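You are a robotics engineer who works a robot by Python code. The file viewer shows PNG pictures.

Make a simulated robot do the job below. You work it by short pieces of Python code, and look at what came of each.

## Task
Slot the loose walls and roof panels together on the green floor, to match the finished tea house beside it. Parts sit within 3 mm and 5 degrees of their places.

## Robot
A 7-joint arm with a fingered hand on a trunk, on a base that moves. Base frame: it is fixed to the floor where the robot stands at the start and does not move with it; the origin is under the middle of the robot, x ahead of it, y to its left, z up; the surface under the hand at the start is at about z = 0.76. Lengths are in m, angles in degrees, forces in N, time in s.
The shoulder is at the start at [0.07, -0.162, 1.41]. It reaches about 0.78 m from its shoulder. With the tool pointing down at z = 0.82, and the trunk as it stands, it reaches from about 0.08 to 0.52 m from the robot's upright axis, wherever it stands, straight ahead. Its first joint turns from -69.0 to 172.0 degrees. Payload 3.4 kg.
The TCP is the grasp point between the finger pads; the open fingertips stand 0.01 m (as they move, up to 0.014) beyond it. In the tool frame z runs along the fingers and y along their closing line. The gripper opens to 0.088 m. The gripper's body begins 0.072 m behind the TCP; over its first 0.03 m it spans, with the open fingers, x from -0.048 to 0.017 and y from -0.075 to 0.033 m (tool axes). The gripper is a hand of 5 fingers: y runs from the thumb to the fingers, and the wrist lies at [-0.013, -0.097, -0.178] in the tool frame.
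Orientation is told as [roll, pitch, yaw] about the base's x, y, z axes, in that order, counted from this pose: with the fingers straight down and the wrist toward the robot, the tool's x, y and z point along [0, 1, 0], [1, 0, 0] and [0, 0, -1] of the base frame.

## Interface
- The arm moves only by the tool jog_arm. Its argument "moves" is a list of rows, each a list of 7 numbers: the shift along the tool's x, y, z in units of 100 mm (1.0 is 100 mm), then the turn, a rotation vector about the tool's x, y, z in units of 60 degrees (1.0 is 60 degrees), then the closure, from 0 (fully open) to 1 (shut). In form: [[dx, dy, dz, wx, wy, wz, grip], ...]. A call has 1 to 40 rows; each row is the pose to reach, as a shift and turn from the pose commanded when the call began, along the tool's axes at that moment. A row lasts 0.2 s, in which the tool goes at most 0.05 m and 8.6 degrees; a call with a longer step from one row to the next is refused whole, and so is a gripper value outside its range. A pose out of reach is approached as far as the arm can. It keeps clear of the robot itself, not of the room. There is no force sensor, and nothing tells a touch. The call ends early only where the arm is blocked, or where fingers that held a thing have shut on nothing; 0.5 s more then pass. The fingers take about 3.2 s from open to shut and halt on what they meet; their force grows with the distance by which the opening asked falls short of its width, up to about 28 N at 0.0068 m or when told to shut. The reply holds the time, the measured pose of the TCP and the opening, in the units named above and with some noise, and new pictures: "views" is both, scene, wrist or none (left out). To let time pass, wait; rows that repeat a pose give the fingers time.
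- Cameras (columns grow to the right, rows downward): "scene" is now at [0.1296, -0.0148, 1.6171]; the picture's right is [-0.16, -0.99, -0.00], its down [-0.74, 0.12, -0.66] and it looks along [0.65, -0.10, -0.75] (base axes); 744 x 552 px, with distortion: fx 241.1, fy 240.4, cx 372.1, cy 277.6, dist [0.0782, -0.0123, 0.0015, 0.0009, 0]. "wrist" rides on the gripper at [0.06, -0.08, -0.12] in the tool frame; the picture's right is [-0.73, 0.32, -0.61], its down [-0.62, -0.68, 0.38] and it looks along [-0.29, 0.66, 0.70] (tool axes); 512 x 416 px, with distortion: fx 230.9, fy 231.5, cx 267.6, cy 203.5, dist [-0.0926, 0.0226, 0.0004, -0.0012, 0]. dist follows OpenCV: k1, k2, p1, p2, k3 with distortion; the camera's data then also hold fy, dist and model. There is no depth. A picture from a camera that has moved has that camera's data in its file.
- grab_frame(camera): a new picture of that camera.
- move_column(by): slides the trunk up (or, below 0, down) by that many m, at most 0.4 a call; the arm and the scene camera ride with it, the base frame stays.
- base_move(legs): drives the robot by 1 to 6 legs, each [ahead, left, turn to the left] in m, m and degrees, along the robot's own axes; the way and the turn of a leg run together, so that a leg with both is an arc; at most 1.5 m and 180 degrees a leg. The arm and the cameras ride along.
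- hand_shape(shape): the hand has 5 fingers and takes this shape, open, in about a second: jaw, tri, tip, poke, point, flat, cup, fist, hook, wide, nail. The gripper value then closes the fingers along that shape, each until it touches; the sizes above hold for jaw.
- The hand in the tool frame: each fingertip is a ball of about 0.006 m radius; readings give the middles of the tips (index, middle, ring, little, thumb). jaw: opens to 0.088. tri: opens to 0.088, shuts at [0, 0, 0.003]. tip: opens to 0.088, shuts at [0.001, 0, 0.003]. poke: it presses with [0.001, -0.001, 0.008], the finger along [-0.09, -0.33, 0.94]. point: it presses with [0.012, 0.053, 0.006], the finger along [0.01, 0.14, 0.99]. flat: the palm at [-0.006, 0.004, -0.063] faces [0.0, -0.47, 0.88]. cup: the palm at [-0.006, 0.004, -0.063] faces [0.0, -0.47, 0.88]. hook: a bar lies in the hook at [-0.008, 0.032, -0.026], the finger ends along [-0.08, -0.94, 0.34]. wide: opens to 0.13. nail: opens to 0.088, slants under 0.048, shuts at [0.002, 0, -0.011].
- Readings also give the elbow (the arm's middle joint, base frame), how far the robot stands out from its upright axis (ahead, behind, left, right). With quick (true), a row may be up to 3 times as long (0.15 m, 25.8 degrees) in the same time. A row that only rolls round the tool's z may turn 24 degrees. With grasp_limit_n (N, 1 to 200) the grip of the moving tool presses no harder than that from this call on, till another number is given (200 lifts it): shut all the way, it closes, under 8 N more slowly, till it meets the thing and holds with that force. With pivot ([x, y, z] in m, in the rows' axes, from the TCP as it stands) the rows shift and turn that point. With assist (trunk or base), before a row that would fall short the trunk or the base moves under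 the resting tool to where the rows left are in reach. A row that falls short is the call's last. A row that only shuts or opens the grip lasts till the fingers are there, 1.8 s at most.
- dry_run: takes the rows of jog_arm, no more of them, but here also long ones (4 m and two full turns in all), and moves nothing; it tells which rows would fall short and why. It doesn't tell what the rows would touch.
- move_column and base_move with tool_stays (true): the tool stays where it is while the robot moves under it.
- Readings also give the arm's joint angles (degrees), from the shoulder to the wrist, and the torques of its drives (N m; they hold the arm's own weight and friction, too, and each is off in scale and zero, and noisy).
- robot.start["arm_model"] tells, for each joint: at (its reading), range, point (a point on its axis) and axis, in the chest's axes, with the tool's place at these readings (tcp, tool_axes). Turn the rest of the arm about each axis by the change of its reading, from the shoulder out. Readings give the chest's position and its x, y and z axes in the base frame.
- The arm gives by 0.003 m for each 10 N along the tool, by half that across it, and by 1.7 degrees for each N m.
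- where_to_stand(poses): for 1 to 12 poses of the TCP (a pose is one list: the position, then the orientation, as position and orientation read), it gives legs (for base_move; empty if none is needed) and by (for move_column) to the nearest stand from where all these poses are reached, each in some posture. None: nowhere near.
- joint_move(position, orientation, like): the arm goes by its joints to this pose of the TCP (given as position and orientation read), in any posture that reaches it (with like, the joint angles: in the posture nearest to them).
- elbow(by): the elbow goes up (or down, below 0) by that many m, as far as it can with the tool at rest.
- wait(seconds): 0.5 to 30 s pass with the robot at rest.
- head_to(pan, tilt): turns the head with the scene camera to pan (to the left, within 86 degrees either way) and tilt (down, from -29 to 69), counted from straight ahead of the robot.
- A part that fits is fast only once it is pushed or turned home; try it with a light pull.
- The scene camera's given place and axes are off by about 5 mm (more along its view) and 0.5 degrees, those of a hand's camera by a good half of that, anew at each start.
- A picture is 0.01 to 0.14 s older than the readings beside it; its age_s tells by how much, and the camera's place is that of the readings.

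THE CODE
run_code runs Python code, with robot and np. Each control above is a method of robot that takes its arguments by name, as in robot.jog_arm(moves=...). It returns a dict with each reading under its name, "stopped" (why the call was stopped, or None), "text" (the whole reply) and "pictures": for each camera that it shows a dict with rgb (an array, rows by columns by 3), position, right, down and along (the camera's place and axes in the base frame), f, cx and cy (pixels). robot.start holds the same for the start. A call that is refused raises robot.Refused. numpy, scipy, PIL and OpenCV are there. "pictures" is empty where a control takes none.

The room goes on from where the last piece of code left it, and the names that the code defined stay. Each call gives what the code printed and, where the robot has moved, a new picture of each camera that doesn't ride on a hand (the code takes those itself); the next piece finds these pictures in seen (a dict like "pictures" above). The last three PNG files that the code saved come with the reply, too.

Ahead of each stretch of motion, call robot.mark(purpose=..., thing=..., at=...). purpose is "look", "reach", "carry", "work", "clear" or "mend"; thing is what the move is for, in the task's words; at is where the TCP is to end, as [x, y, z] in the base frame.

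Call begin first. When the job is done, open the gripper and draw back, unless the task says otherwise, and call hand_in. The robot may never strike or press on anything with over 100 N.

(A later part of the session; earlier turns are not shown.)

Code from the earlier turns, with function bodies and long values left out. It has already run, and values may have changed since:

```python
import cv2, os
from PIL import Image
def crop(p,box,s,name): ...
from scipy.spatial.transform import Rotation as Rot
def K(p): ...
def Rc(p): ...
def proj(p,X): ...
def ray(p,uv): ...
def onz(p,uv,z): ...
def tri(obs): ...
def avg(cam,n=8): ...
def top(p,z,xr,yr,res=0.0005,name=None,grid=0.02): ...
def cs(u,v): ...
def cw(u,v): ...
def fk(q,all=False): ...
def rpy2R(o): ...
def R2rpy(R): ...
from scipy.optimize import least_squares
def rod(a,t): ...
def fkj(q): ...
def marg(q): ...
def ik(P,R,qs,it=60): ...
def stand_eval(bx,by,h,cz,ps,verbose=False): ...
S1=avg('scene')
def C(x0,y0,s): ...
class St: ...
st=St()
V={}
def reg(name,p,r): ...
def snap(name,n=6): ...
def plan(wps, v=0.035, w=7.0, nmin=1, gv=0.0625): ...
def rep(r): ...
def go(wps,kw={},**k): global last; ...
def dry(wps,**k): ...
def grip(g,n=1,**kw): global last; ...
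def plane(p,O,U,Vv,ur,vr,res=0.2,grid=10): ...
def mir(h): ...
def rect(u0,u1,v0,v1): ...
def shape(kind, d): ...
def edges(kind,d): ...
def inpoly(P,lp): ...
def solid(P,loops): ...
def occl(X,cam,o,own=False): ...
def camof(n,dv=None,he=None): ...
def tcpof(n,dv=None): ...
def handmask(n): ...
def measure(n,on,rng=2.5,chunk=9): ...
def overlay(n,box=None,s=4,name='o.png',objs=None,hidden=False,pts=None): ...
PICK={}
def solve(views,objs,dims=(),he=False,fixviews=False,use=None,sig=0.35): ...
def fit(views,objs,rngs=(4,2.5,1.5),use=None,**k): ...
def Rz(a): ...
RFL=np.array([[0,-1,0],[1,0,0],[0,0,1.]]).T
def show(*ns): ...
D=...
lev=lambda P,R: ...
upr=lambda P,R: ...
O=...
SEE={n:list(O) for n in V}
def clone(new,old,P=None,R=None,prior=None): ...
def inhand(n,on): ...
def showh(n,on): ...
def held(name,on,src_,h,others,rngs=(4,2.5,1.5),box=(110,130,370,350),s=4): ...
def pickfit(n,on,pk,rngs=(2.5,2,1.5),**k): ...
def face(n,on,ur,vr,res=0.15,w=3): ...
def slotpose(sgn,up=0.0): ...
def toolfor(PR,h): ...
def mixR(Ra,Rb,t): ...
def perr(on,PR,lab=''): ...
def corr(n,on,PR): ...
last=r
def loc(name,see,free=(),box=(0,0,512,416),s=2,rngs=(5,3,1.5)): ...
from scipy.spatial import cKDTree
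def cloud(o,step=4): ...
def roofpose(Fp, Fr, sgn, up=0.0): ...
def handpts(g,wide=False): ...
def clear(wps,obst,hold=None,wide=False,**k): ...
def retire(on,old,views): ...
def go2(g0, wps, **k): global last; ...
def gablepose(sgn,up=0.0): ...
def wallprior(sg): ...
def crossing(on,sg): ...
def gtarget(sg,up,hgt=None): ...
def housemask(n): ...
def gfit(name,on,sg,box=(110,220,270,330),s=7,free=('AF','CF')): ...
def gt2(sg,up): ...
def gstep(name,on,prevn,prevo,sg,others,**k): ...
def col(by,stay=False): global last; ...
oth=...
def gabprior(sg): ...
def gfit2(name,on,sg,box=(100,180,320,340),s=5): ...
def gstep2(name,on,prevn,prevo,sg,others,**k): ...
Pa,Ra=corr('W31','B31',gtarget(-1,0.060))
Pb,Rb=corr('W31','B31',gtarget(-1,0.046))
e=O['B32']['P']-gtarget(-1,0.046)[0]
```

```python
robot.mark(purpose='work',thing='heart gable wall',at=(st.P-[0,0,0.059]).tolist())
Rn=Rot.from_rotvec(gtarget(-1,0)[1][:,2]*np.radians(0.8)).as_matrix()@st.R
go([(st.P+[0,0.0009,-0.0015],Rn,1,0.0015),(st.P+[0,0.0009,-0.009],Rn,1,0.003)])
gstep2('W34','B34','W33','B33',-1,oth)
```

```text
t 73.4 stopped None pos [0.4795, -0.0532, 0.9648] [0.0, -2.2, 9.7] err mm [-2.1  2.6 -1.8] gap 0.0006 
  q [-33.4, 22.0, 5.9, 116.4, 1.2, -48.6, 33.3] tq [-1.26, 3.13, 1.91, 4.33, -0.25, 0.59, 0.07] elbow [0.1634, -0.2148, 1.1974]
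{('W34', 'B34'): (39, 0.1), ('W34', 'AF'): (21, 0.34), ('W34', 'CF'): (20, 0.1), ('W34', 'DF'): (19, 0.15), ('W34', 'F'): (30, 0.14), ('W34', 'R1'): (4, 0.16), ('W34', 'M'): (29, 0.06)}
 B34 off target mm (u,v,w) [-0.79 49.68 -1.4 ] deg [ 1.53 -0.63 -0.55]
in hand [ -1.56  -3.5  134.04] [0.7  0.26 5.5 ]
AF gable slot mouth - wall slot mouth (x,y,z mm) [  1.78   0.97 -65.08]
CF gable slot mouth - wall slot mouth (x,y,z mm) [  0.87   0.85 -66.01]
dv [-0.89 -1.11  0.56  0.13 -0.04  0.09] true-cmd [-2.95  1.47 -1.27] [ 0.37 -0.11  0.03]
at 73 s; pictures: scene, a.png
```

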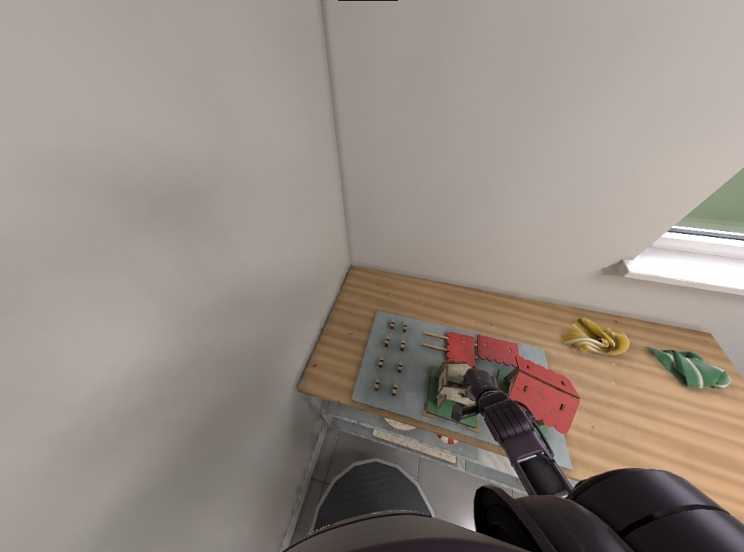

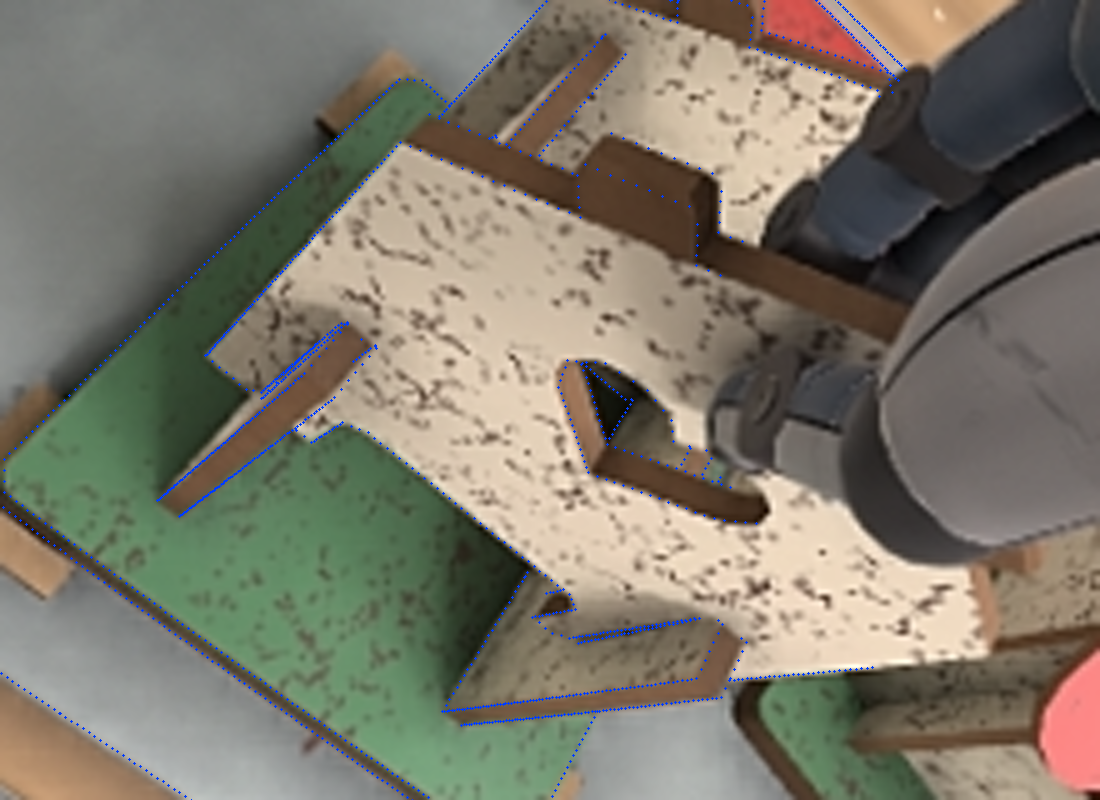

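```python
go([(st.P+[0.0018,0.0004,-0.008],st.R,1,0.005),(st.P+[0.0018,0.0004,-0.028],st.R,1,0.008)])
gstep2('W35','B35','W34','B34',-1,oth)
z=O['B35']['P'][2]-0.7816
if abs(z-0.0217)<0.002:
    go([(st.P-[0,0,z-0.003],st.R,1,0.008),(st.P-[0,0,z+0.003],st.R,1,0.003)])
    gstep2('W36','B36','W35','B35',-1,oth)
```

```text
t 74.8 stopped None pos [0.4824, -0.0528, 0.937] [0.1, -2.1, 9.6] err mm [-1.   2.6 -1.6] gap 0.0007 
  q [-31.4, 20.6, 4.7, 109.6, -0.1, -43.5, 32.9] tq [-0.6, 3.34, 2.01, 4.5, -0.2, 0.58, 0.09] elbow [0.1635, -0.2081, 1.1899]
{('W35', 'B35'): (37, 0.07), ('W35', 'AF'): (27, 0.41), ('W35', 'CF'): (10, 0.97), ('W35', 'DF'): (17, 0.37), ('W35', 'F'): (31, 0.32), ('W35', 'M'): (19, 0.14)}
 B35 off target mm (u,v,w) [-0.51 19.17 -3.32] deg [-0.07 -0.83 -1.17]
in hand [ -1.08  -6.46 134.14] [2.24 0.71 5.8 ]
AF gable slot mouth - wall slot mouth (x,y,z mm) [  3.87   0.86 -95.14]
CF gable slot mouth - wall slot mouth (x,y,z mm) [  2.66   0.73 -96.97]
dv [ 1.29 -2.11 -1.94  0.27 -0.09  0.28] true-cmd [ 0.33  0.46 -3.56] [ 0.6  -0.05  0.13]
at 75 s; pictures: scene, a.png
```

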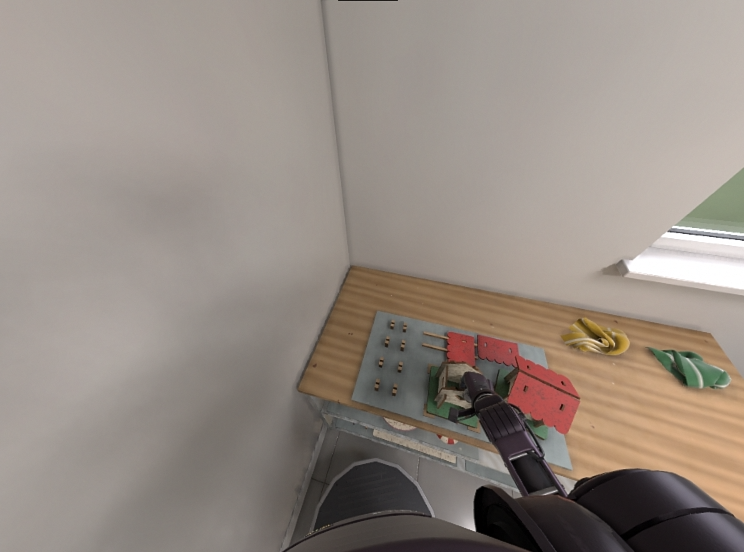

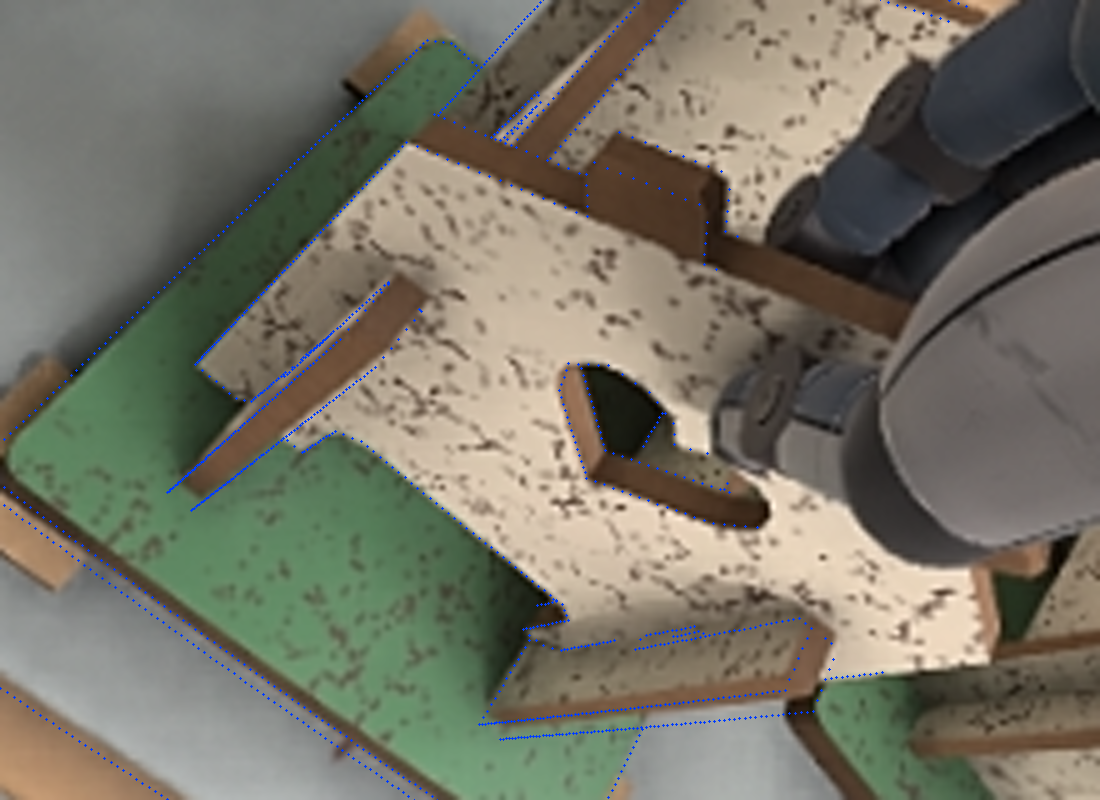

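```python
go([(st.P+[-0.0005,0.0003,-0.019],st.R,1,0.008),(st.P+[-0.0005,0.0003,-0.025],st.R,1,0.003)])
clone('BF','B35');O['BF']['P'],O['BF']['R']=gtarget(-1,0);O['BF']['prior']=gabprior(-1)
snap('W36');V['W36']['sg']=[0.7]*3+[0.09]*3;V['W36']['mask']=housemask('W36');SEE['W36']=['BF','AF','CF','DF','F','M']
overlay('W36',(60,140,340,380),4,'a.png')
```

```text
t 76.1 stopped None pos [0.4824, -0.0528, 0.9141] [0.1, -2.4, 9.7] err mm [-0.5  2.3  0.5] gap 0.0006 
  q [-29.7, 19.1, 4.0, 103.9, -1.6, -39.1, 32.7] tq [-1.47, 2.92, 0.58, 1.84, 0.21, -0.05, 0.05] elbow [0.1658, -0.1952, 1.1848]
at 76 s; pictures: scene, a.png
```

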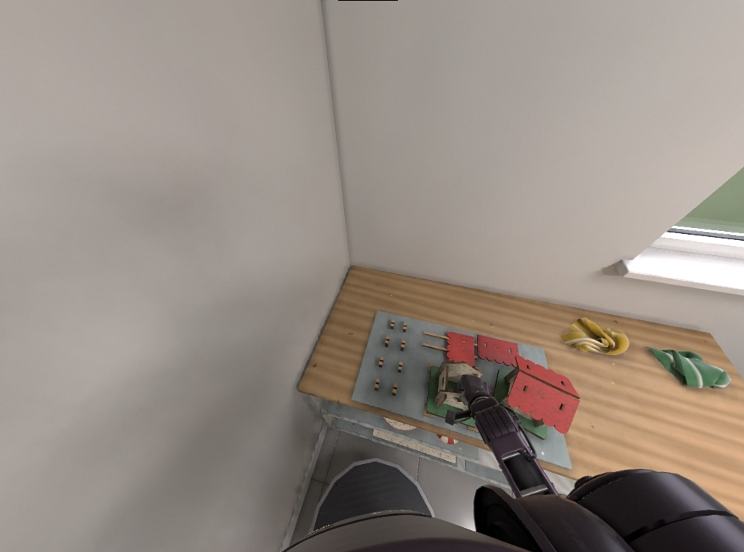

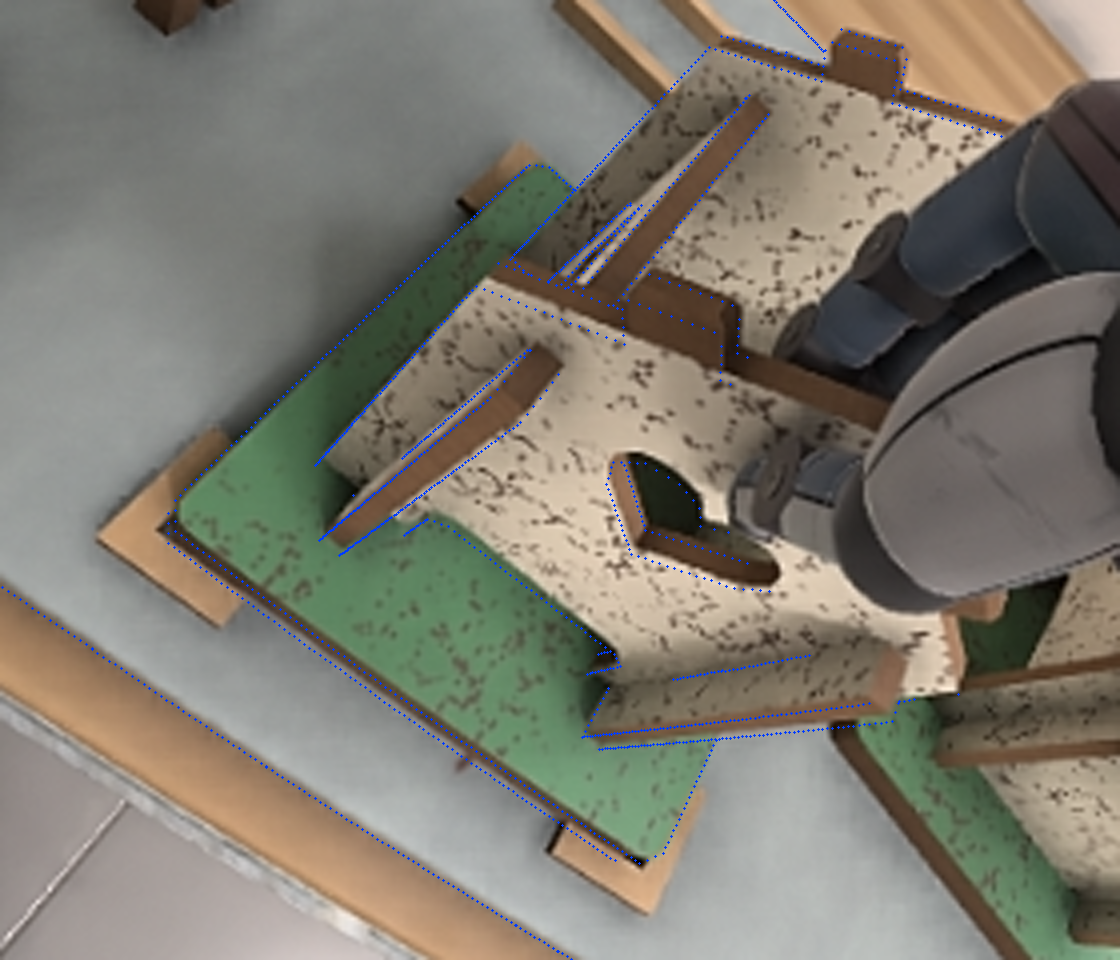

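```python
HOUSE=['F','AF','CF','DF','BF']
def shift_house(dx,dy,da):
    c=O['F']['P'].copy()
    for k in HOUSE: O[k]['P']=c+Rz(da)@(O[k]['P']-c)+[dx/1000,dy/1000,0];O[k]['R']=Rz(da)@O[k]['R']
def housefit(views,rngs=(2.5,1.8,1.3)):
    for rg in rngs:
        data=[]
        for n in views:
            for k in HOUSE:
                if k not in SEE[n]: continue
                M=np.array(measure(n,k,rg))
                if len(M): E=edges(O[k]['kind'],D)[M[:,0].astype(int)];data.append((camof(n),(E[:,0]+M[:,1:2]*(E[:,1]-E[:,0]))@O[k]['R'].T+O[k]['P'],M))
        c=O['F']['P']
        f=lambda x:np.concatenate([((proj(cm,c+(X-c)@Rz(x[2]).T+[x[0]/1000,x[1]/1000,0])-M[:,2:4])*M[:,4:6]).sum(1)*M[:,6] for cm,X,M in data])
        s=least_squares(f,np.zeros(3),loss='cauchy',f_scale=0.4);shift_house(*s.x)
    print('house res',np.median(np.abs(s.fun)).round(2));show('F')
shift_house(1.8,-0.5,0);housefit(['W36'])
print(fit(['W36'],HOUSE,rngs=(1.5,1.2)));show('F')
def hrep():
    perr('AF',slotpose(-1));perr('CF',slotpose(1));perr('DF',gablepose(1));perr('BF',gablepose(-1))
hrep()
clone('B36','BF');SEE['W36'][0]='B36';fit(['W36'],['B36'],rngs=(1.5,1.2));perr('B36',gablepose(-1),'free');showh('W36','B36');SEE['W36'][0]='BF'
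print(V['W36']['dv']);overlay('W36',(60,140,340,380),4,'a.png')
```

```text
house res 0.15
F [523.  -52.4 774.7] [-0.    0.    4.19] sd [0.17 0.14 0.15 0.05 0.05 0.1 ]
{('W36', 'BF'): (37, 0.08), ('W36', 'AF'): (40, 0.07), ('W36', 'CF'): (18, 0.07), ('W36', 'DF'): (24, 0.08), ('W36', 'F'): (31, 0.02), ('W36', 'M'): (39, 0.05)}
F [522.  -52.5 774.6] [ 0.  -0.   4.7] sd [0.17 0.26 0.19 0.05 0.05 0.12]
 AF off target mm (u,v,w) [ 0.21 -0.01 -0.36] deg [ 0.2  -0.33 -0.  ]
 CF off target mm (u,v,w) [-0.09 -0.02 -0.02] deg [ 0.08 -0.32  0.  ]
 DF off target mm (u,v,w) [-0.02  0.05 -0.59] deg [-0.02 -0.27 -0.  ]
 BF off target mm (u,v,w) [-0.34 -0.05 -0.6 ] deg [ 0.13 -0.51 -0.03]
free B36 off target mm (u,v,w) [-0.53 -0.32 -0.71] deg [ 0.19 -0.63 -0.2 ]
in hand [ -2.9   -6.67 133.51] [ 2.17 -0.04  5.69]
[-1.0039  0.2715  0.8619  0.0121  0.0207  0.0495]
at 76 s; pictures: a.png
```

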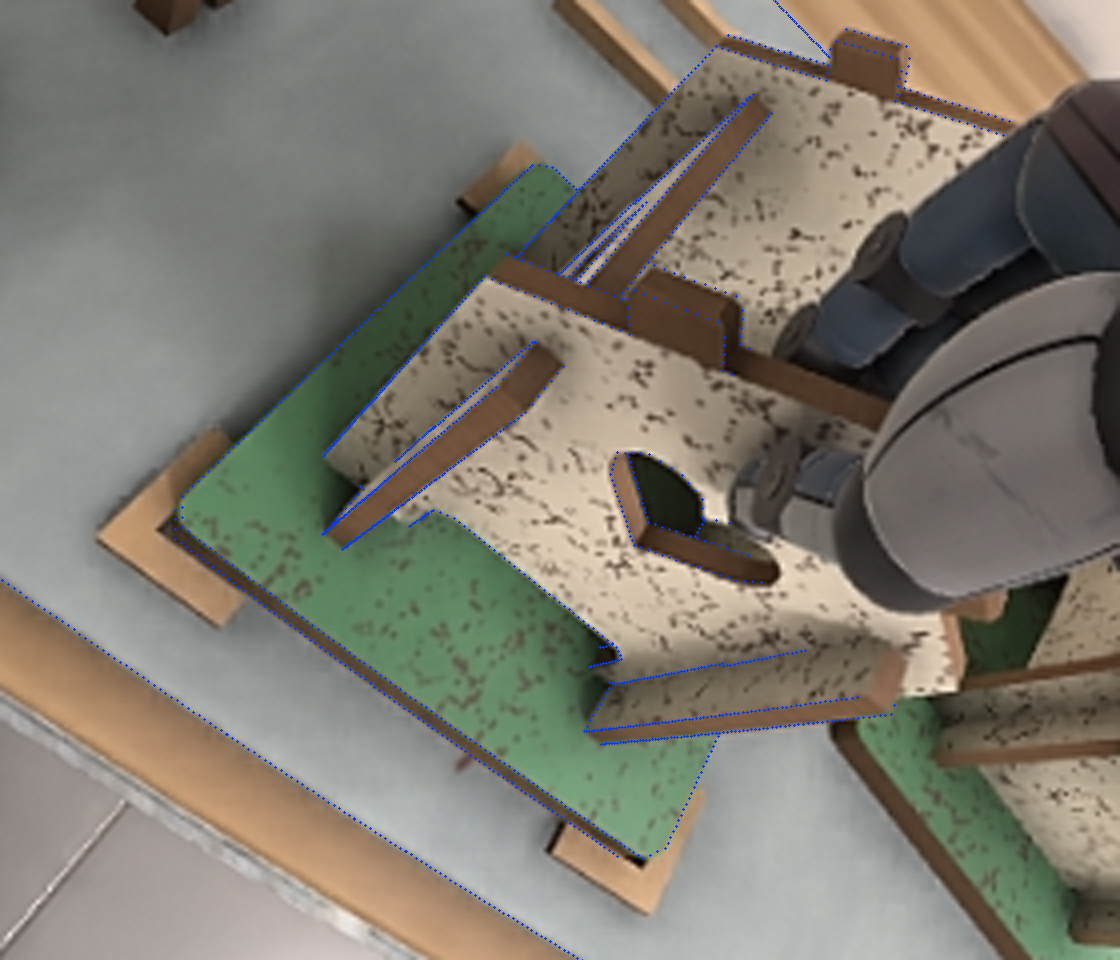

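```python
for n in['W20','W21','W14']:
    V['X'+n]=dict(V[n]);SEE['X'+n]=[k for k in SEE[n] if k[-1].isdigit() and k[0]!='R']+['MF','Mr1','Mr2']
a20=C(0,120,3)
PICK['XW20','Mr1']=[((-42,-35.3,3),a20(879,724)),((42,-35.3,3),a20(997,842)),((-70,0,3),a20(897,616)),((70,0,3),a20(1083,812))]
PICK['XW20','Mr2']=[((42,-35.3,3),a20(936,585)),((-42,-35.3,3),a20(1037,696)),((70,0,3),a20(905,600)),((-70,0,3),a20(1088,793))]
PICK['XW20','MF']=[((-73,-73,7),a20(618,738))]
solve(['XW20'],['MF','Mr1','Mr2'],fixviews=True,use=['MF','Mr1','Mr2']);PICK.clear()
print(fit(['XW20','XW21'],['MF','Mr1','Mr2'],fixviews=True,use=['MF','Mr1','Mr2']))
print(fit(['XW20','XW21','XW14'],['MF','Mr1','Mr2'],fixviews=True,use=['MF','Mr1','Mr2']));show('MF','Mr1','Mr2')
for sg,nm in[(-1,'Mr1'),(1,'Mr2')]: perr(nm,roofpose(O['MF']['P']+[0,0,0.007],O['MF']['R'],sg))
overlay('XW20',(190,270,380,416),6,'a.png')
def drawhand(p,P,R,g,box,s,name,H=None):
    x0,y0,x1,y1=box;im=cv2.resize(np.ascontiguousarray(p['rgb'][y0:y1,x0:x1]),None,fx=s,fy=s,interpolation=cv2.INTER_CUBIC);im=(255*(im/255.)**0.65).astype(np.uint8)
    H=handpts(g) if H is None else H
    for h in H:
        X=P+R@h[:3];d=X-p['position'];d/=np.linalg.norm(d);a=np.cross(d,[1,0,0]);a/=np.linalg.norm(a);b=np.cross(d,a);t=np.linspace(0,6.283,30)
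        uv=proj(p,X+h[3]*(np.cos(t)[:,None]*a+np.sin(t)[:,None]*b));cv2.polylines(im,[np.round((uv-[x0,y0]+.5)*s).astype(np.int32)],True,(0,255,0),1)
    Image.fromarray(im).save(name)
Hs=np.array([[0.06,-0.08,-0.125,0.02],[-0.013,-0.097,-0.178,0.04],[-0.013,-0.064,-0.134,0.03],[0,0,0,0.006]])
drawhand(S1,V['W1']['tcpP'],V['W1']['tcpR'],0,(345,290,475,410),8,'b.png',Hs)
S3=avg('scene');drawhand(S3,*tcpof('W36'),0,(430,355,550,475),8,'c.png',Hs)
```

```text
{('XW20', 'MF'): (7, 0.23), ('XW20', 'Mr1'): (61, 0.28), ('XW20', 'Mr2'): (42, 0.21), ('XW21', 'MF'): (7, 0.38), ('XW21', 'Mr1'): (53, 0.15), ('XW21', 'Mr2'): (45, 0.36)}
{('XW20', 'MF'): (8, 0.36), ('XW20', 'Mr1'): (61, 0.29), ('XW20', 'Mr2'): (42, 0.24), ('XW21', 'MF'): (8, 0.25), ('XW21', 'Mr1'): (53, 0.18), ('XW21', 'Mr2'): (46, 0.35), ('XW14', 'MF'): (25, 0.35), ('XW14', 'Mr1'): (14, 0.14)}
MF [ 611.7 -225.5  780.9] [-0.   -0.01 12.69] sd [0.26 0.43 0.48 0.05 0.05 0.3 ]
Mr1 [ 580.3 -257.5  939.1] [ -0.16 -34.64  -9.67] sd [0.11 0.14 0.21 0.1  0.22 0.1 ]
Mr2 [ 584.5 -259.4  939. ] [ -0.02 -34.74 170.53] sd [0.67 1.44 1.2  0.34 0.15 0.33]
 Mr1 off target mm (u,v,w) [ 37.66  17.92 -20.48] deg [-0.24 38.48 55.52]
 Mr2 off target mm (u,v,w) [-33.93 -24.28   8.91] deg [-0.21 38.76 55.65]
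at 76 s; pictures: a.png, b.png, c.png
```

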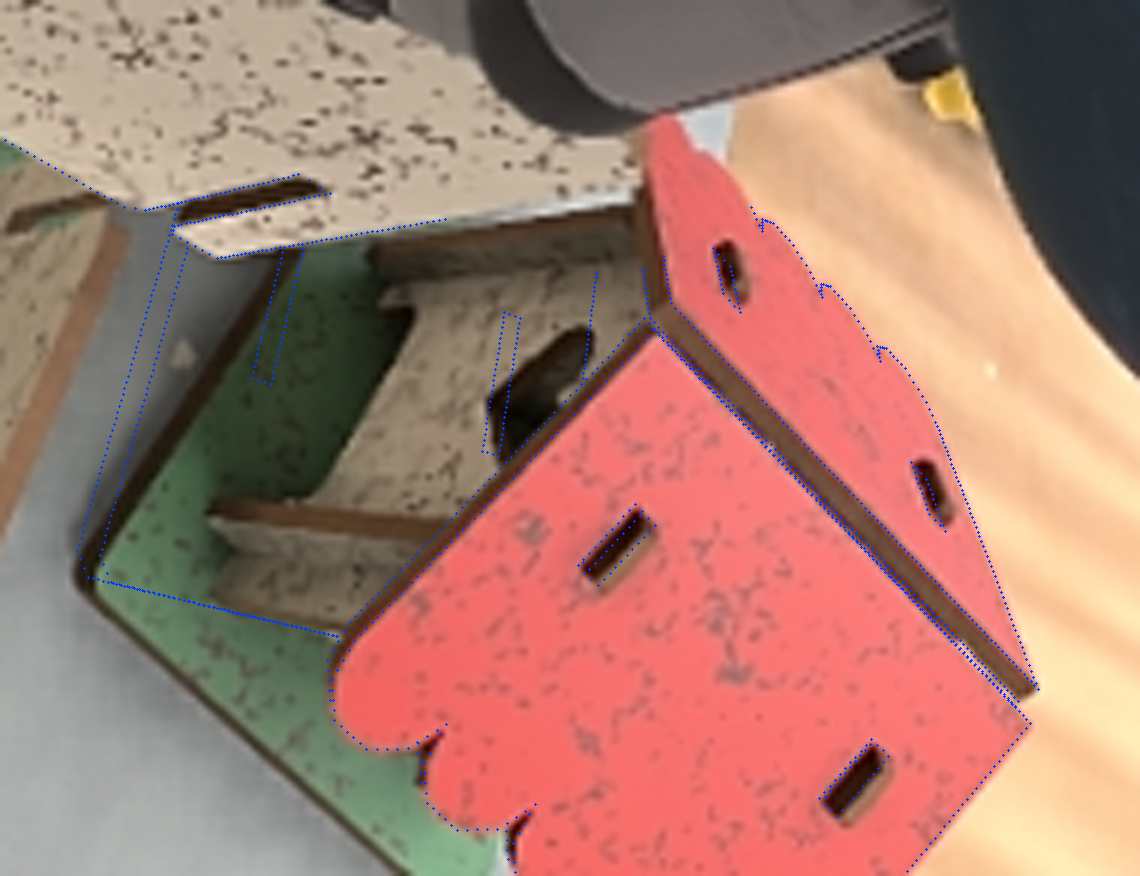

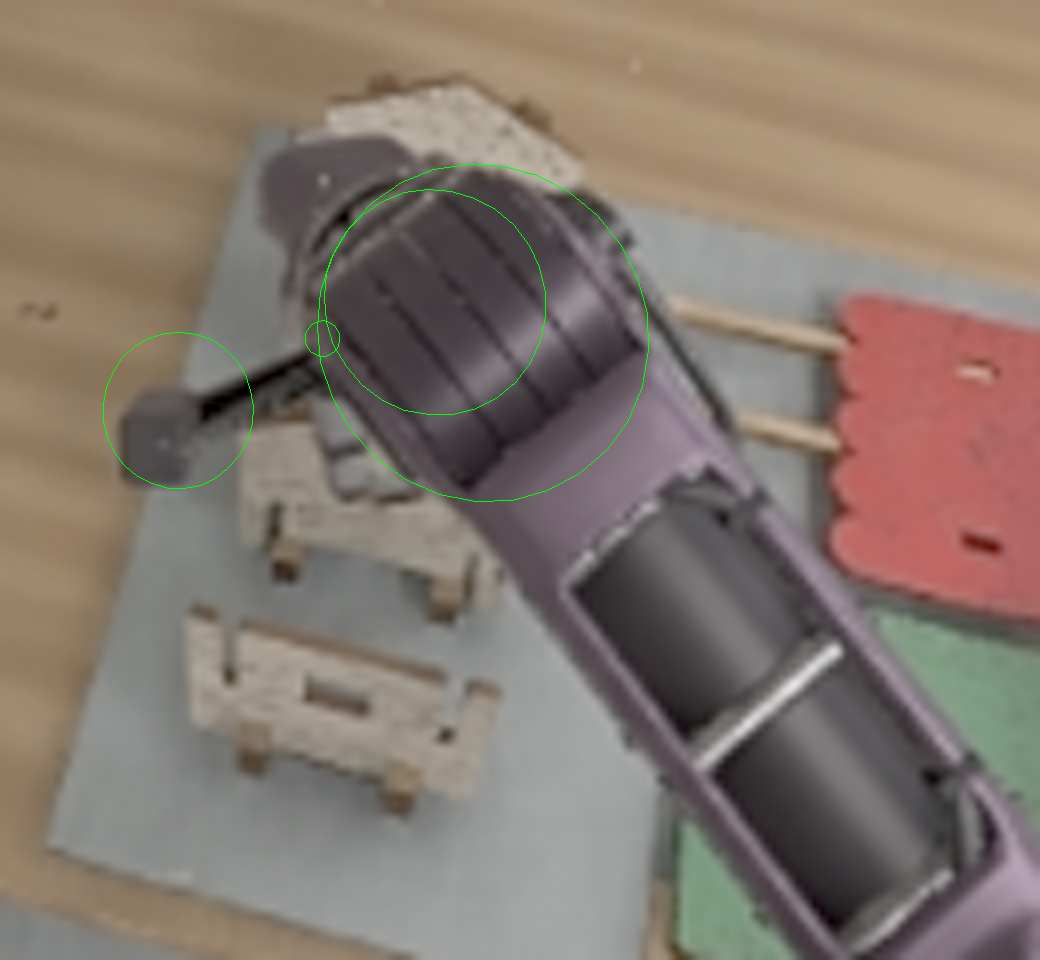

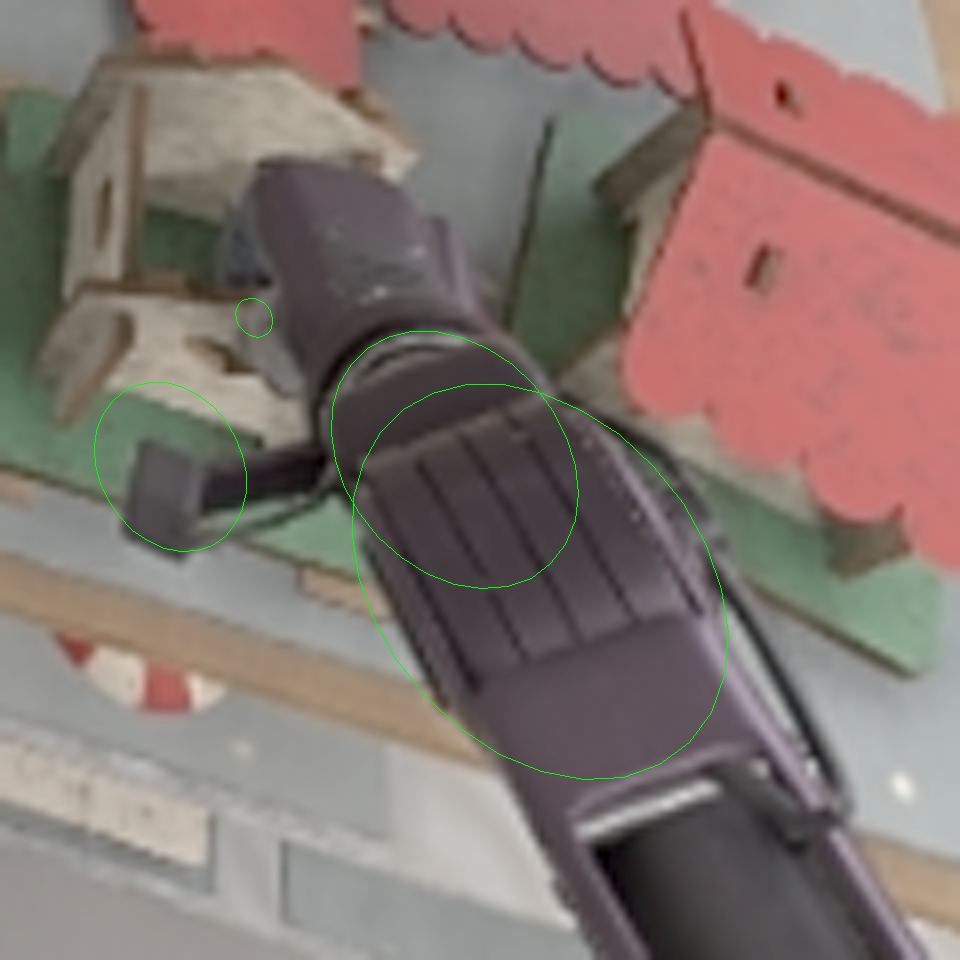

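```python
MP=np.array([0.5824,-0.2585,0.7816]);MR=Rz(80.4)@RFL
for sg,nm in[(-1,'Mr1'),(1,'Mr2')]: O[nm]['P'],O[nm]['R']=roofpose(MP,MR,sg)
O['MF']['P']=MP-[0,0,0.007];O['MF']['R']=MR
def rtarget(sg,up=0.0):
    P=(O['BF']['P']+O['DF']['P'])/2;pk=[O[k]['P']+O[k]['R']@np.array([sg*0.029,0.135,0]) for k in('BF','DF')];d=pk[1]-pk[0];Fr=Rz(np.degrees(np.arctan2(d[1],d[0])))@RFL
    P=(pk[0]+pk[1])/2-Fr[:,0]*sg*0.029;P[2]=0.7816
    return roofpose(P,Fr,sg,up)
def grasp_on(o,u,v,w,Rl): return o['P']+o['R']@np.array([u,v,w])/1000,o['R']@Rl
RL1=np.array([[1,0,0],[0,-1,0],[0,0,-1.]]).T   # fingers at the scallops
RL2=np.array([[-1,0,0],[0,1,0],[0,0,-1.]]).T   # thumb at the scallops
G1=grasp_on(O['R1'],2,-48,3,RL1);h1=(G1[1].T@(O['R1']['P']-G1[0]),G1[1].T@O['R1']['R']);T1=toolfor(rtarget(-1),h1);T1u=toolfor(rtarget(-1,0.035),h1)
print(G1[0],R2rpy(G1[1]),T1[0],R2rpy(T1[1]))
def rowsof(ps,dz=0): return [np.r_[st.R.T@(np.array(P)+[0,0,dz]-st.P)*10,Rot.from_matrix(st.R.T@R).as_rotvec(degrees=True)/60,0.5].tolist() for P,R in ps]
for dz in[0.20,0.22,0.24,0.27,0.30]:
    ps=[(st.P+[0,0,0.05-dz],st.R),(G1[0]+[0,0,0.045],G1[1]),G1,(G1[0]+[0,0,0.04],G1[1]),([0.68,0.0,0.95],mixR(G1[1],T1[1],0.7)),T1u,T1]
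    print(dz,robot.dry_run(moves=rowsof(ps,dz))['text'].split('\n')[0])
```

```text
[ 0.6793 -0.0626  0.7847] [ 0.0183  0.0076 95.8176] [ 0.5171 -0.0094  0.9142] [ 0.     35.     94.5172]
0.2 every row is in reach
0.22 every row is in reach
0.24 every row is in reach
0.27 every row is in reach
0.3 every row is in reach
at 76 s; pictures: scene
```

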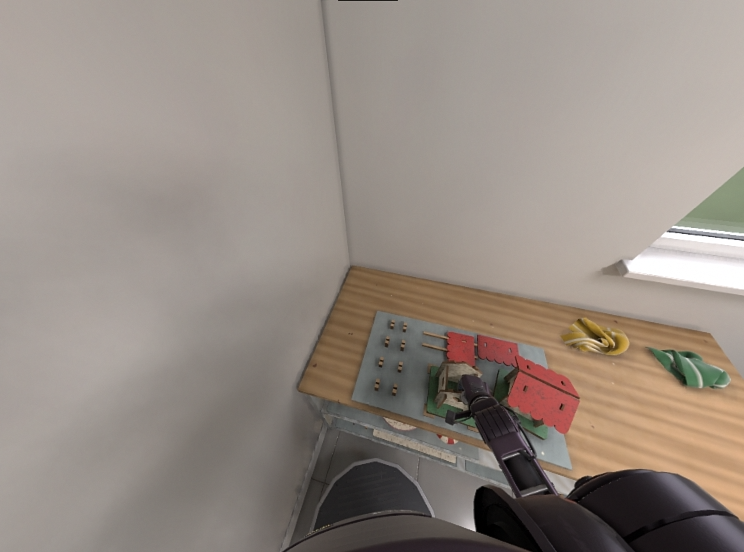

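```python
OFF=np.array([-0.0005,0.002,-0.0012]);DZ=0.21
w=[(st.P+[0,0,0.048],st.R,0.6,0.022),([0.59,-0.06,1.01],[0,0,52],0.3),(G1[0]-OFF+[0,0,0.035+DZ],G1[1],0.0)]
g_=st.g;st.g=0.68;clear(w,['BF','DF','AF','CF','Mr1','Mr2']);dr=robot.dry_run(moves=plan(w+[(G1[0]-OFF+[0,0,DZ-0.015],G1[1],0)])[0])['text'];print(dr);st.g=g_
def armclear(P,R,elbow,obst=('Mr1','Mr2','DF','BF','CF')):
    wr=P+R@[-0.013,-0.097,-0.178];pts=wr+np.linspace(0,1,40)[:,None]*(np.array(elbow)-wr)
    return min((round(1000*(cKDTree(cloud(O[n])).query(pts)[0].min()-0.04)),n) for n in obst)
if dr.startswith('every'):
    robot.mark(purpose='clear',thing='heart gable wall',at=st.P.tolist())
    grip(0.68)
    snap('W37');V['W37']['sg']=[0.7]*3+[0.09]*3;V['W37']['mask']=housemask('W37');SEE['W37']=HOUSE+['M']
    robot.mark(purpose='reach',thing='first roof panel',at=G1[0].tolist())
    go(w)
    snap('W38');V['W38']['sg']=[0.7]*3+[0.09]*3;V['W38']['mask']=housemask('W38');SEE['W38']=HOUSE+['M','R1','R2']
    r=robot.hand_shape(shape='wide');last=r;st.g=0;rep(r);print(r['fingertips'],r['trunk travel left (down, up)'])
    print('forearm clearance after sinking',armclear(G1[0],G1[1],np.array(r['elbow'])-[0,0,DZ+0.015]))
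    print(fit(['W37','W38'],HOUSE,rngs=(2.5,1.5,1.2)));hrep();print(V['W38']['dv']);overlay('W38',None,2,'a.png')
```

```text
clearance hand/part: 9BF 10BF 16BF 24BF 29BF 36BF 45BF 51DF 61DF 69DF 74DF 81DF 90DF 100DF 111DF 120Mr2 125Mr2 130DF 133DF
every row is in reach
fingertips at the last pose, as now bent (base frame): [[0.673, -0.058, 0.976], [0.686, -0.058, 0.978], [0.7, -0.064, 1.034], [0.71, -0.064, 1.038], [0.68, -0.07, 0.977]]
t 77.6 stopped None pos [0.4824, -0.0533, 0.9121] [0.1, -2.1, 9.7] err mm [-0.5  1.8 -1.5] gap 0.0277 
  q [-29.6, 19.0, 3.9, 103.4, -1.7, -38.9, 32.7] tq [-0.56, 3.67, 1.66, 4.16, -0.17, 0.48, 0.06] elbow [0.1682, -0.1907, 1.1835]
  tips [[0.0073, 0.0209, 0.0047], [-0.0067, 0.0194, 0.0034], [-0.0216, -0.0051, -0.0491], [-0.0311, -0.0057, -0.0529], [0.0005, -0.0208, 0.0018]]
t 82.8 stopped None pos [0.6782, -0.063, 1.0292] [0.3, -0.1, 95.7] err mm [-1.6  1.6 -1.7] gap 0.0849 
  q [34.1, 50.2, -31.1, 45.1, 98.3, -74.7, -95.4] tq [8.49, 8.43, 3.22, 2.18, 0.49, 0.01, 0.07] elbow [0.4523, -0.181, 1.2905]
t 83.7 stopped None pos [0.6782, -0.0627, 1.0292] [0.3, -0.1, 95.7] err mm [-1.6  1.9 -1.7] gap 0.1293 
  q [34.1, 50.2, -31.1, 45.1, 98.3, -74.7, -95.4] tq [9.16, 7.63, 3.21, 2.0, 0.51, -0.09, 0.03] elbow [0.4523, -0.181, 1.2905]
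[[0.0051, 0.0703, -0.0119], [-0.0089, 0.0715, -0.0103], [-0.0229, 0.064, -0.0089], [-0.0392, 0.0575, -0.0244], [0.0001, -0.0704, -0.0131]] [-0.937, 0.003]
forearm clearance after sinking (24, 'Mr2')
{('W37', 'F'): (32, 0.03), ('W37', 'AF'): (44, 0.07), ('W37', 'CF'): (17, 0.06), ('W37', 'DF'): (24, 0.05), ('W37', 'BF'): (33, 0.1), ('W37', 'M'): (40, 0.05), ('W38', 'F'): (6, 0.2), ('W38', 'AF'): (28, 0.06), ('W38', 'CF'): (39, 0.05), ('W38', 'DF'): (40, 0.12), ('W38', 'BF'): (28, 0.11), ('W38', 'M'): (22, 0.06), ('W38', 'R1'): (71, 0.1), ('W38', 'R2'): (29, 0.11)}
 AF off target mm (u,v,w) [ 0.3   0.04 -0.22] deg [ 0.18 -0.35 -0.01]
 CF off target mm (u,v,w) [-0.25 -0.07  0.14] deg [ 0.01 -0.52 -0.  ]
 DF off target mm (u,v,w) [ 0.14  0.2  -0.18] deg [-0.03 -0.18 -0.01]
 BF off target mm (u,v,w) [-0.22  0.31 -0.42] deg [ 0.19 -0.61 -0.02]
[ 1.0847  0.1354 -0.0573  0.0424 -0.1461  0.076 ]
at 84 s; pictures: scene, a.png
```

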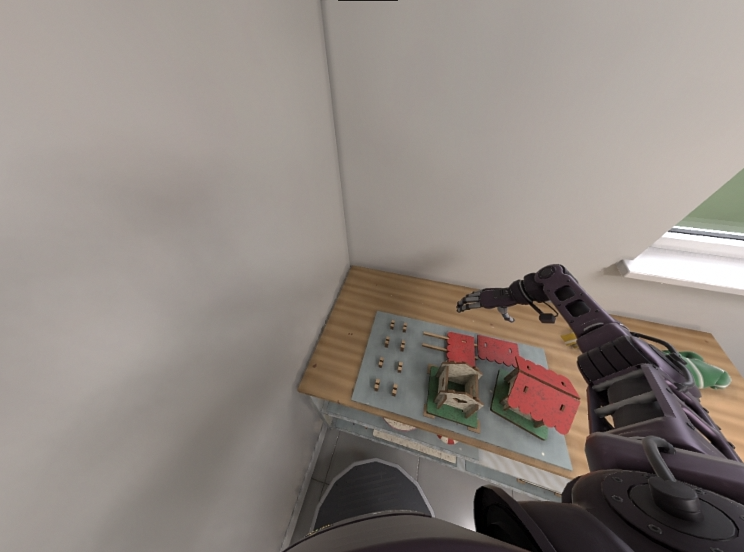

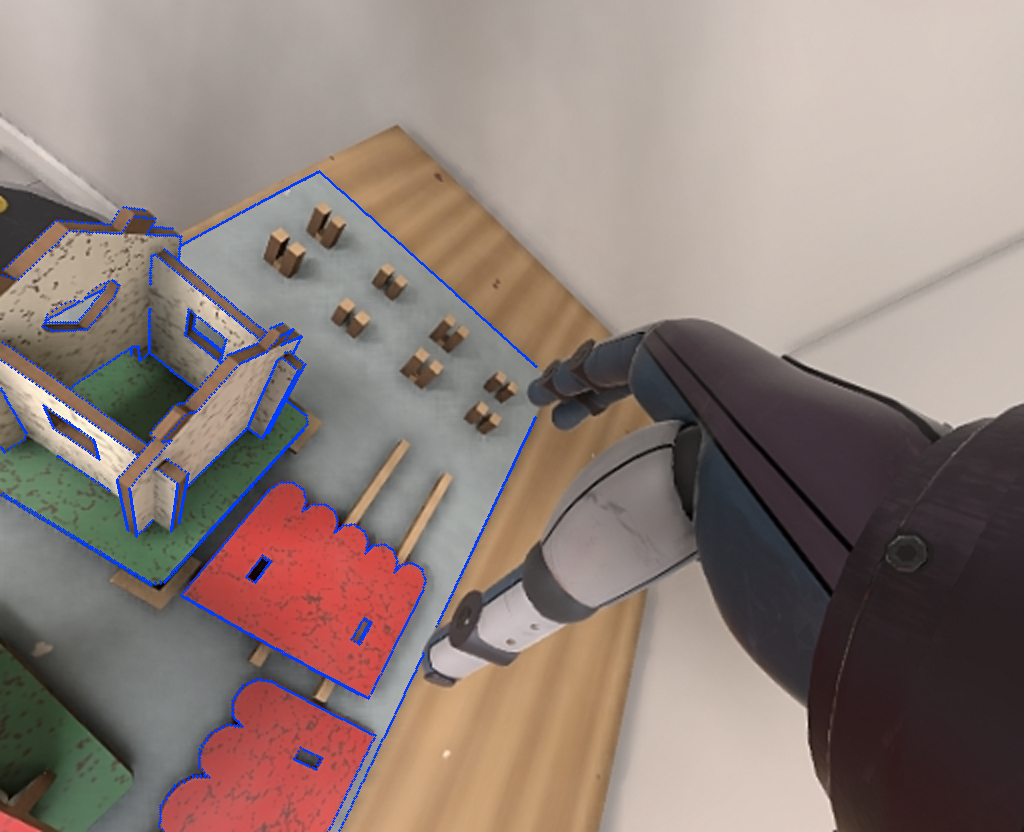

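```python
col(-DZ)
snap('W39');V['W39']['sg']=[0.7]*3+[0.09]*3;V['W39']['mask']=housemask('W39');SEE['W39']=HOUSE+['M','R1','R2']
print(fit(['W39'],[],rngs=(4,2.5,1.5)));print(V['W39']['dv'],(tcpof('W39')[0]-st.P)*1000)
P,R=tcpof('W39');overlay('W39',(0,100,400,416),3,'a.png',pts=P+V['W39']['tips']@R.T)
S4=avg('scene');crop(S4,(400,170,680,380),4,'b.png')
```

```text
t 86.9 stopped None pos [0.6788, -0.0629, 0.8188] [0.2, 0.0, 95.7] err mm [-1.   1.7 -2.1] gap 0.1297 
  q [34.3, 50.5, -32.0, 45.2, 99.1, -74.4, -95.4] tq [9.51, 7.43, 3.09, 1.75, 0.54, -0.12, 0.03] elbow [0.4506, -0.1763, 1.0807]
[-0.727, 0.213] [0.0819, 0.0566, 1.2407]
{('W39', 'F'): (53, 0.18), ('W39', 'AF'): (40, 0.07), ('W39', 'CF'): (47, 0.07), ('W39', 'DF'): (64, 0.07), ('W39', 'M'): (6, 0.06), ('W39', 'R1'): (43, 0.08), ('W39', 'R2'): (37, 0.13)}
[-0.3473  0.1953  0.2481  0.0506 -0.1418  0.0583] [-1.2998  1.9302 -1.8772]
at 87 s; pictures: scene, a.png, b.png
```

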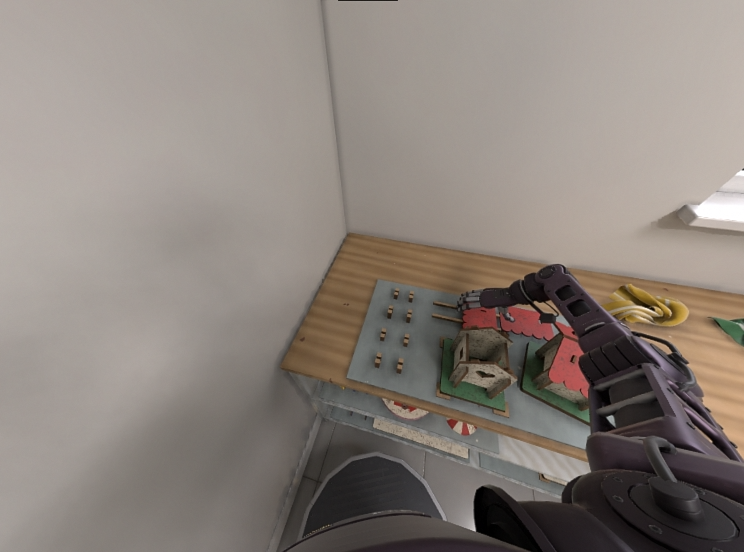

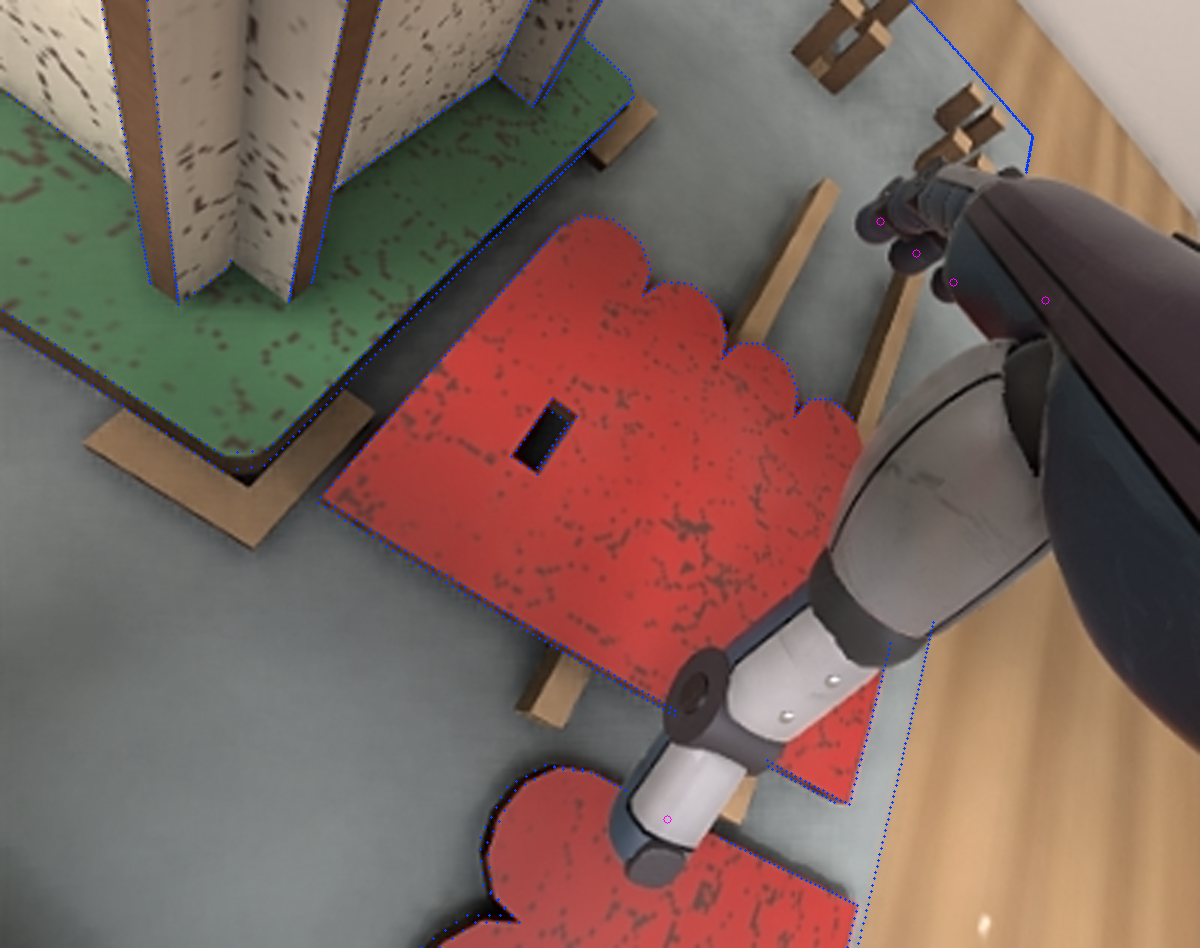

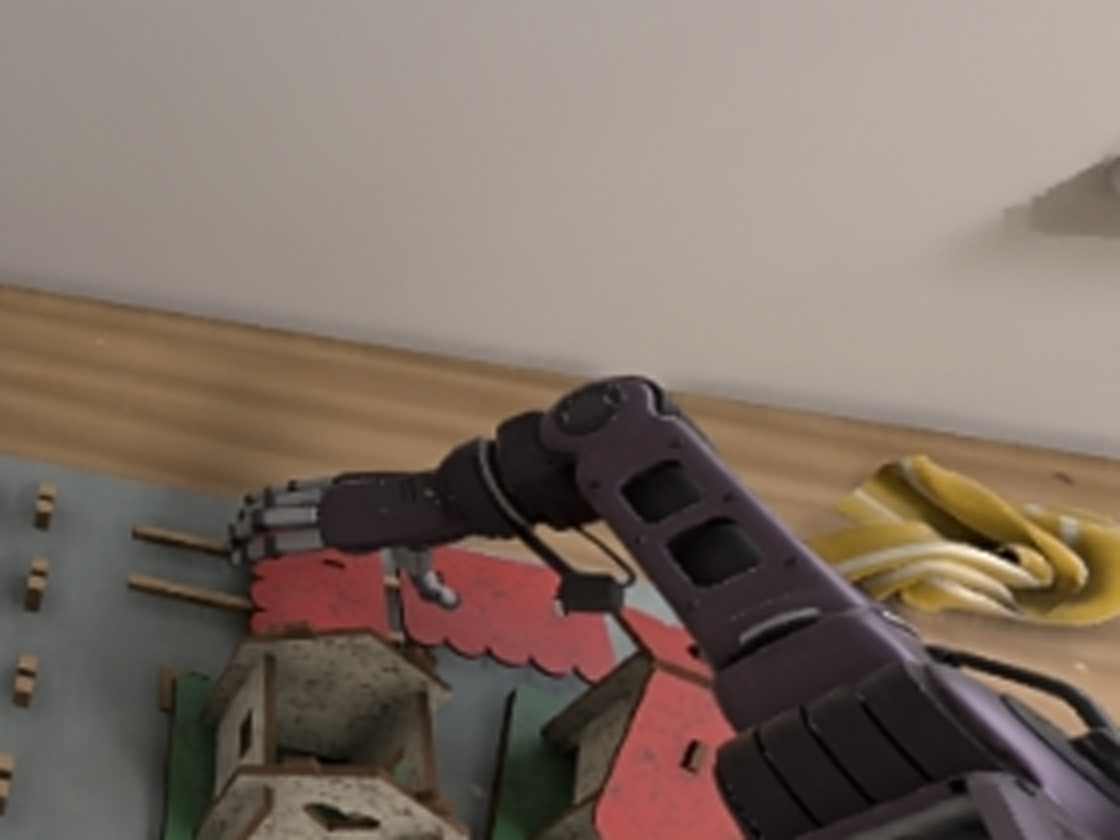

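```python
s=fit(['W12','W13','W14','W18','W38','W39'],['R1','R2'],rngs=(1.5,1.2),use=['R1','R2','M'],fixviews=True,dims=['Lr','Wr','cr','rs','rm','rb','tr']);print(s);show('R1','R2');print({k:round(float(D[k]),2) for k in['Lr','Wr','cr','rs','rm','rb','tr']})
G1=grasp_on(O['R1'],2,-48,0,RL1);OFF=tcpof('W39')[0]-st.P
go([(G1[0]-OFF+[0,0,0.002],G1[1],0.17)],v=0.012,kw=dict(grasp_limit_n=16));print(last['fingertips'])
def tipsin(n,on):
    P,R=tcpof(n);print('tips in',on,'frame',(((P+V[n]['tips']@R.T)-O[on]['P'])@O[on]['R']*1000).round(1).tolist())
def view(name,see,free=(),box=(0,100,400,416),s=3,rngs=(4,2.5,1.5)):
    snap(name);V[name]['sg']=[0.7]*3+[0.09]*3;V[name]['mask']=housemask(name);SEE[name]=list(see)
    print(fit([name],list(free),rngs=rngs));P,R=tcpof(name);print('dv',V[name]['dv'].round(2),'true-cmd',((P-st.P)*1000).round(2));overlay(name,box,s,'a.png',pts=P+V[name]['tips']@R.T)
view('W40',HOUSE+['M','R1','R2']);tipsin('W40','R1');print(armclear(st.P,st.R,last['elbow']))
```

```text
{('W12', 'R1'): (42, 0.08), ('W12', 'R2'): (27, 0.17), ('W13', 'R1'): (44, 0.11), ('W13', 'R2'): (27, 0.15), ('W14', 'M'): (29, 0.02), ('W14', 'R1'): (32, 0.08), ('W14', 'R2'): (8, 0.05), ('W18', 'M'): (11, 0.08), ('W18', 'R1'): (30, 0.09), ('W18', 'R2'): (24, 0.08), ('W38', 'M'): (22, 0.06), ('W38', 'R1'): (71, 0.09), ('W38', 'R2'): (29, 0.12), ('W39', 'M'): (6, 0.06), ('W39', 'R1'): (42, 0.06), ('W39', 'R2'): (37, 0.08)}
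R1 [ 686.  -110.2  781.8] [ -0.01  -0.   -84.24] sd [0.07 0.07 0.1  0.04 0.04 0.05]
R2 [ 785.7 -188.5  769.8] [-0.02 -0.01  5.22] sd [0.12 0.12 0.13 0.04 0.05 0.08]
{'Lr': 70.3, 'Wr': 97.58, 'cr': 42.14, 'rs': 3.55, 'rm': 35.44, 'rb': 8.3, 'tr': 5.58}
t 87.9 stopped None pos [0.6796, -0.0621, 0.7841] [0.3, -0.2, 95.7] err mm [-0.9  2.4 -1.5] gap 0.1084 
  q [38.4, 44.1, -32.5, 30.0, 97.4, -74.3, -105.4] tq [9.12, 7.53, 2.0, 2.14, 0.38, -0.07, 0.11] elbow [0.4614, -0.1447, 1.0728]
[[0.0049, 0.0597, -0.003], [-0.0087, 0.0612, -0.0033], [-0.0233, 0.0597, -0.0068], [-0.0355, 0.0588, -0.024], [0.0001, -0.0614, -0.0038]]
{('W40', 'F'): (28, 0.14), ('W40', 'AF'): (36, 0.1), ('W40', 'CF'): (65, 0.06), ('W40', 'DF'): (210, 0.11), ('W40', 'M'): (6, 0.04), ('W40', 'R1'): (79, 0.05), ('W40', 'R2'): (21, 0.16)}
dv [-0.71  0.57 -0.79 -0.01 -0.16  0.14] true-cmd [-1.58  3.   -2.32]
tips in R1 frame [[7.1, -108.8, 4.8], [-6.5, -110.3, 5.0], [-21.1, -108.8, 8.5], [-33.3, -107.9, 25.7], [2.2, 12.3, 5.2]]
(33, 'Mr2')
at 88 s; pictures: scene, a.png
```

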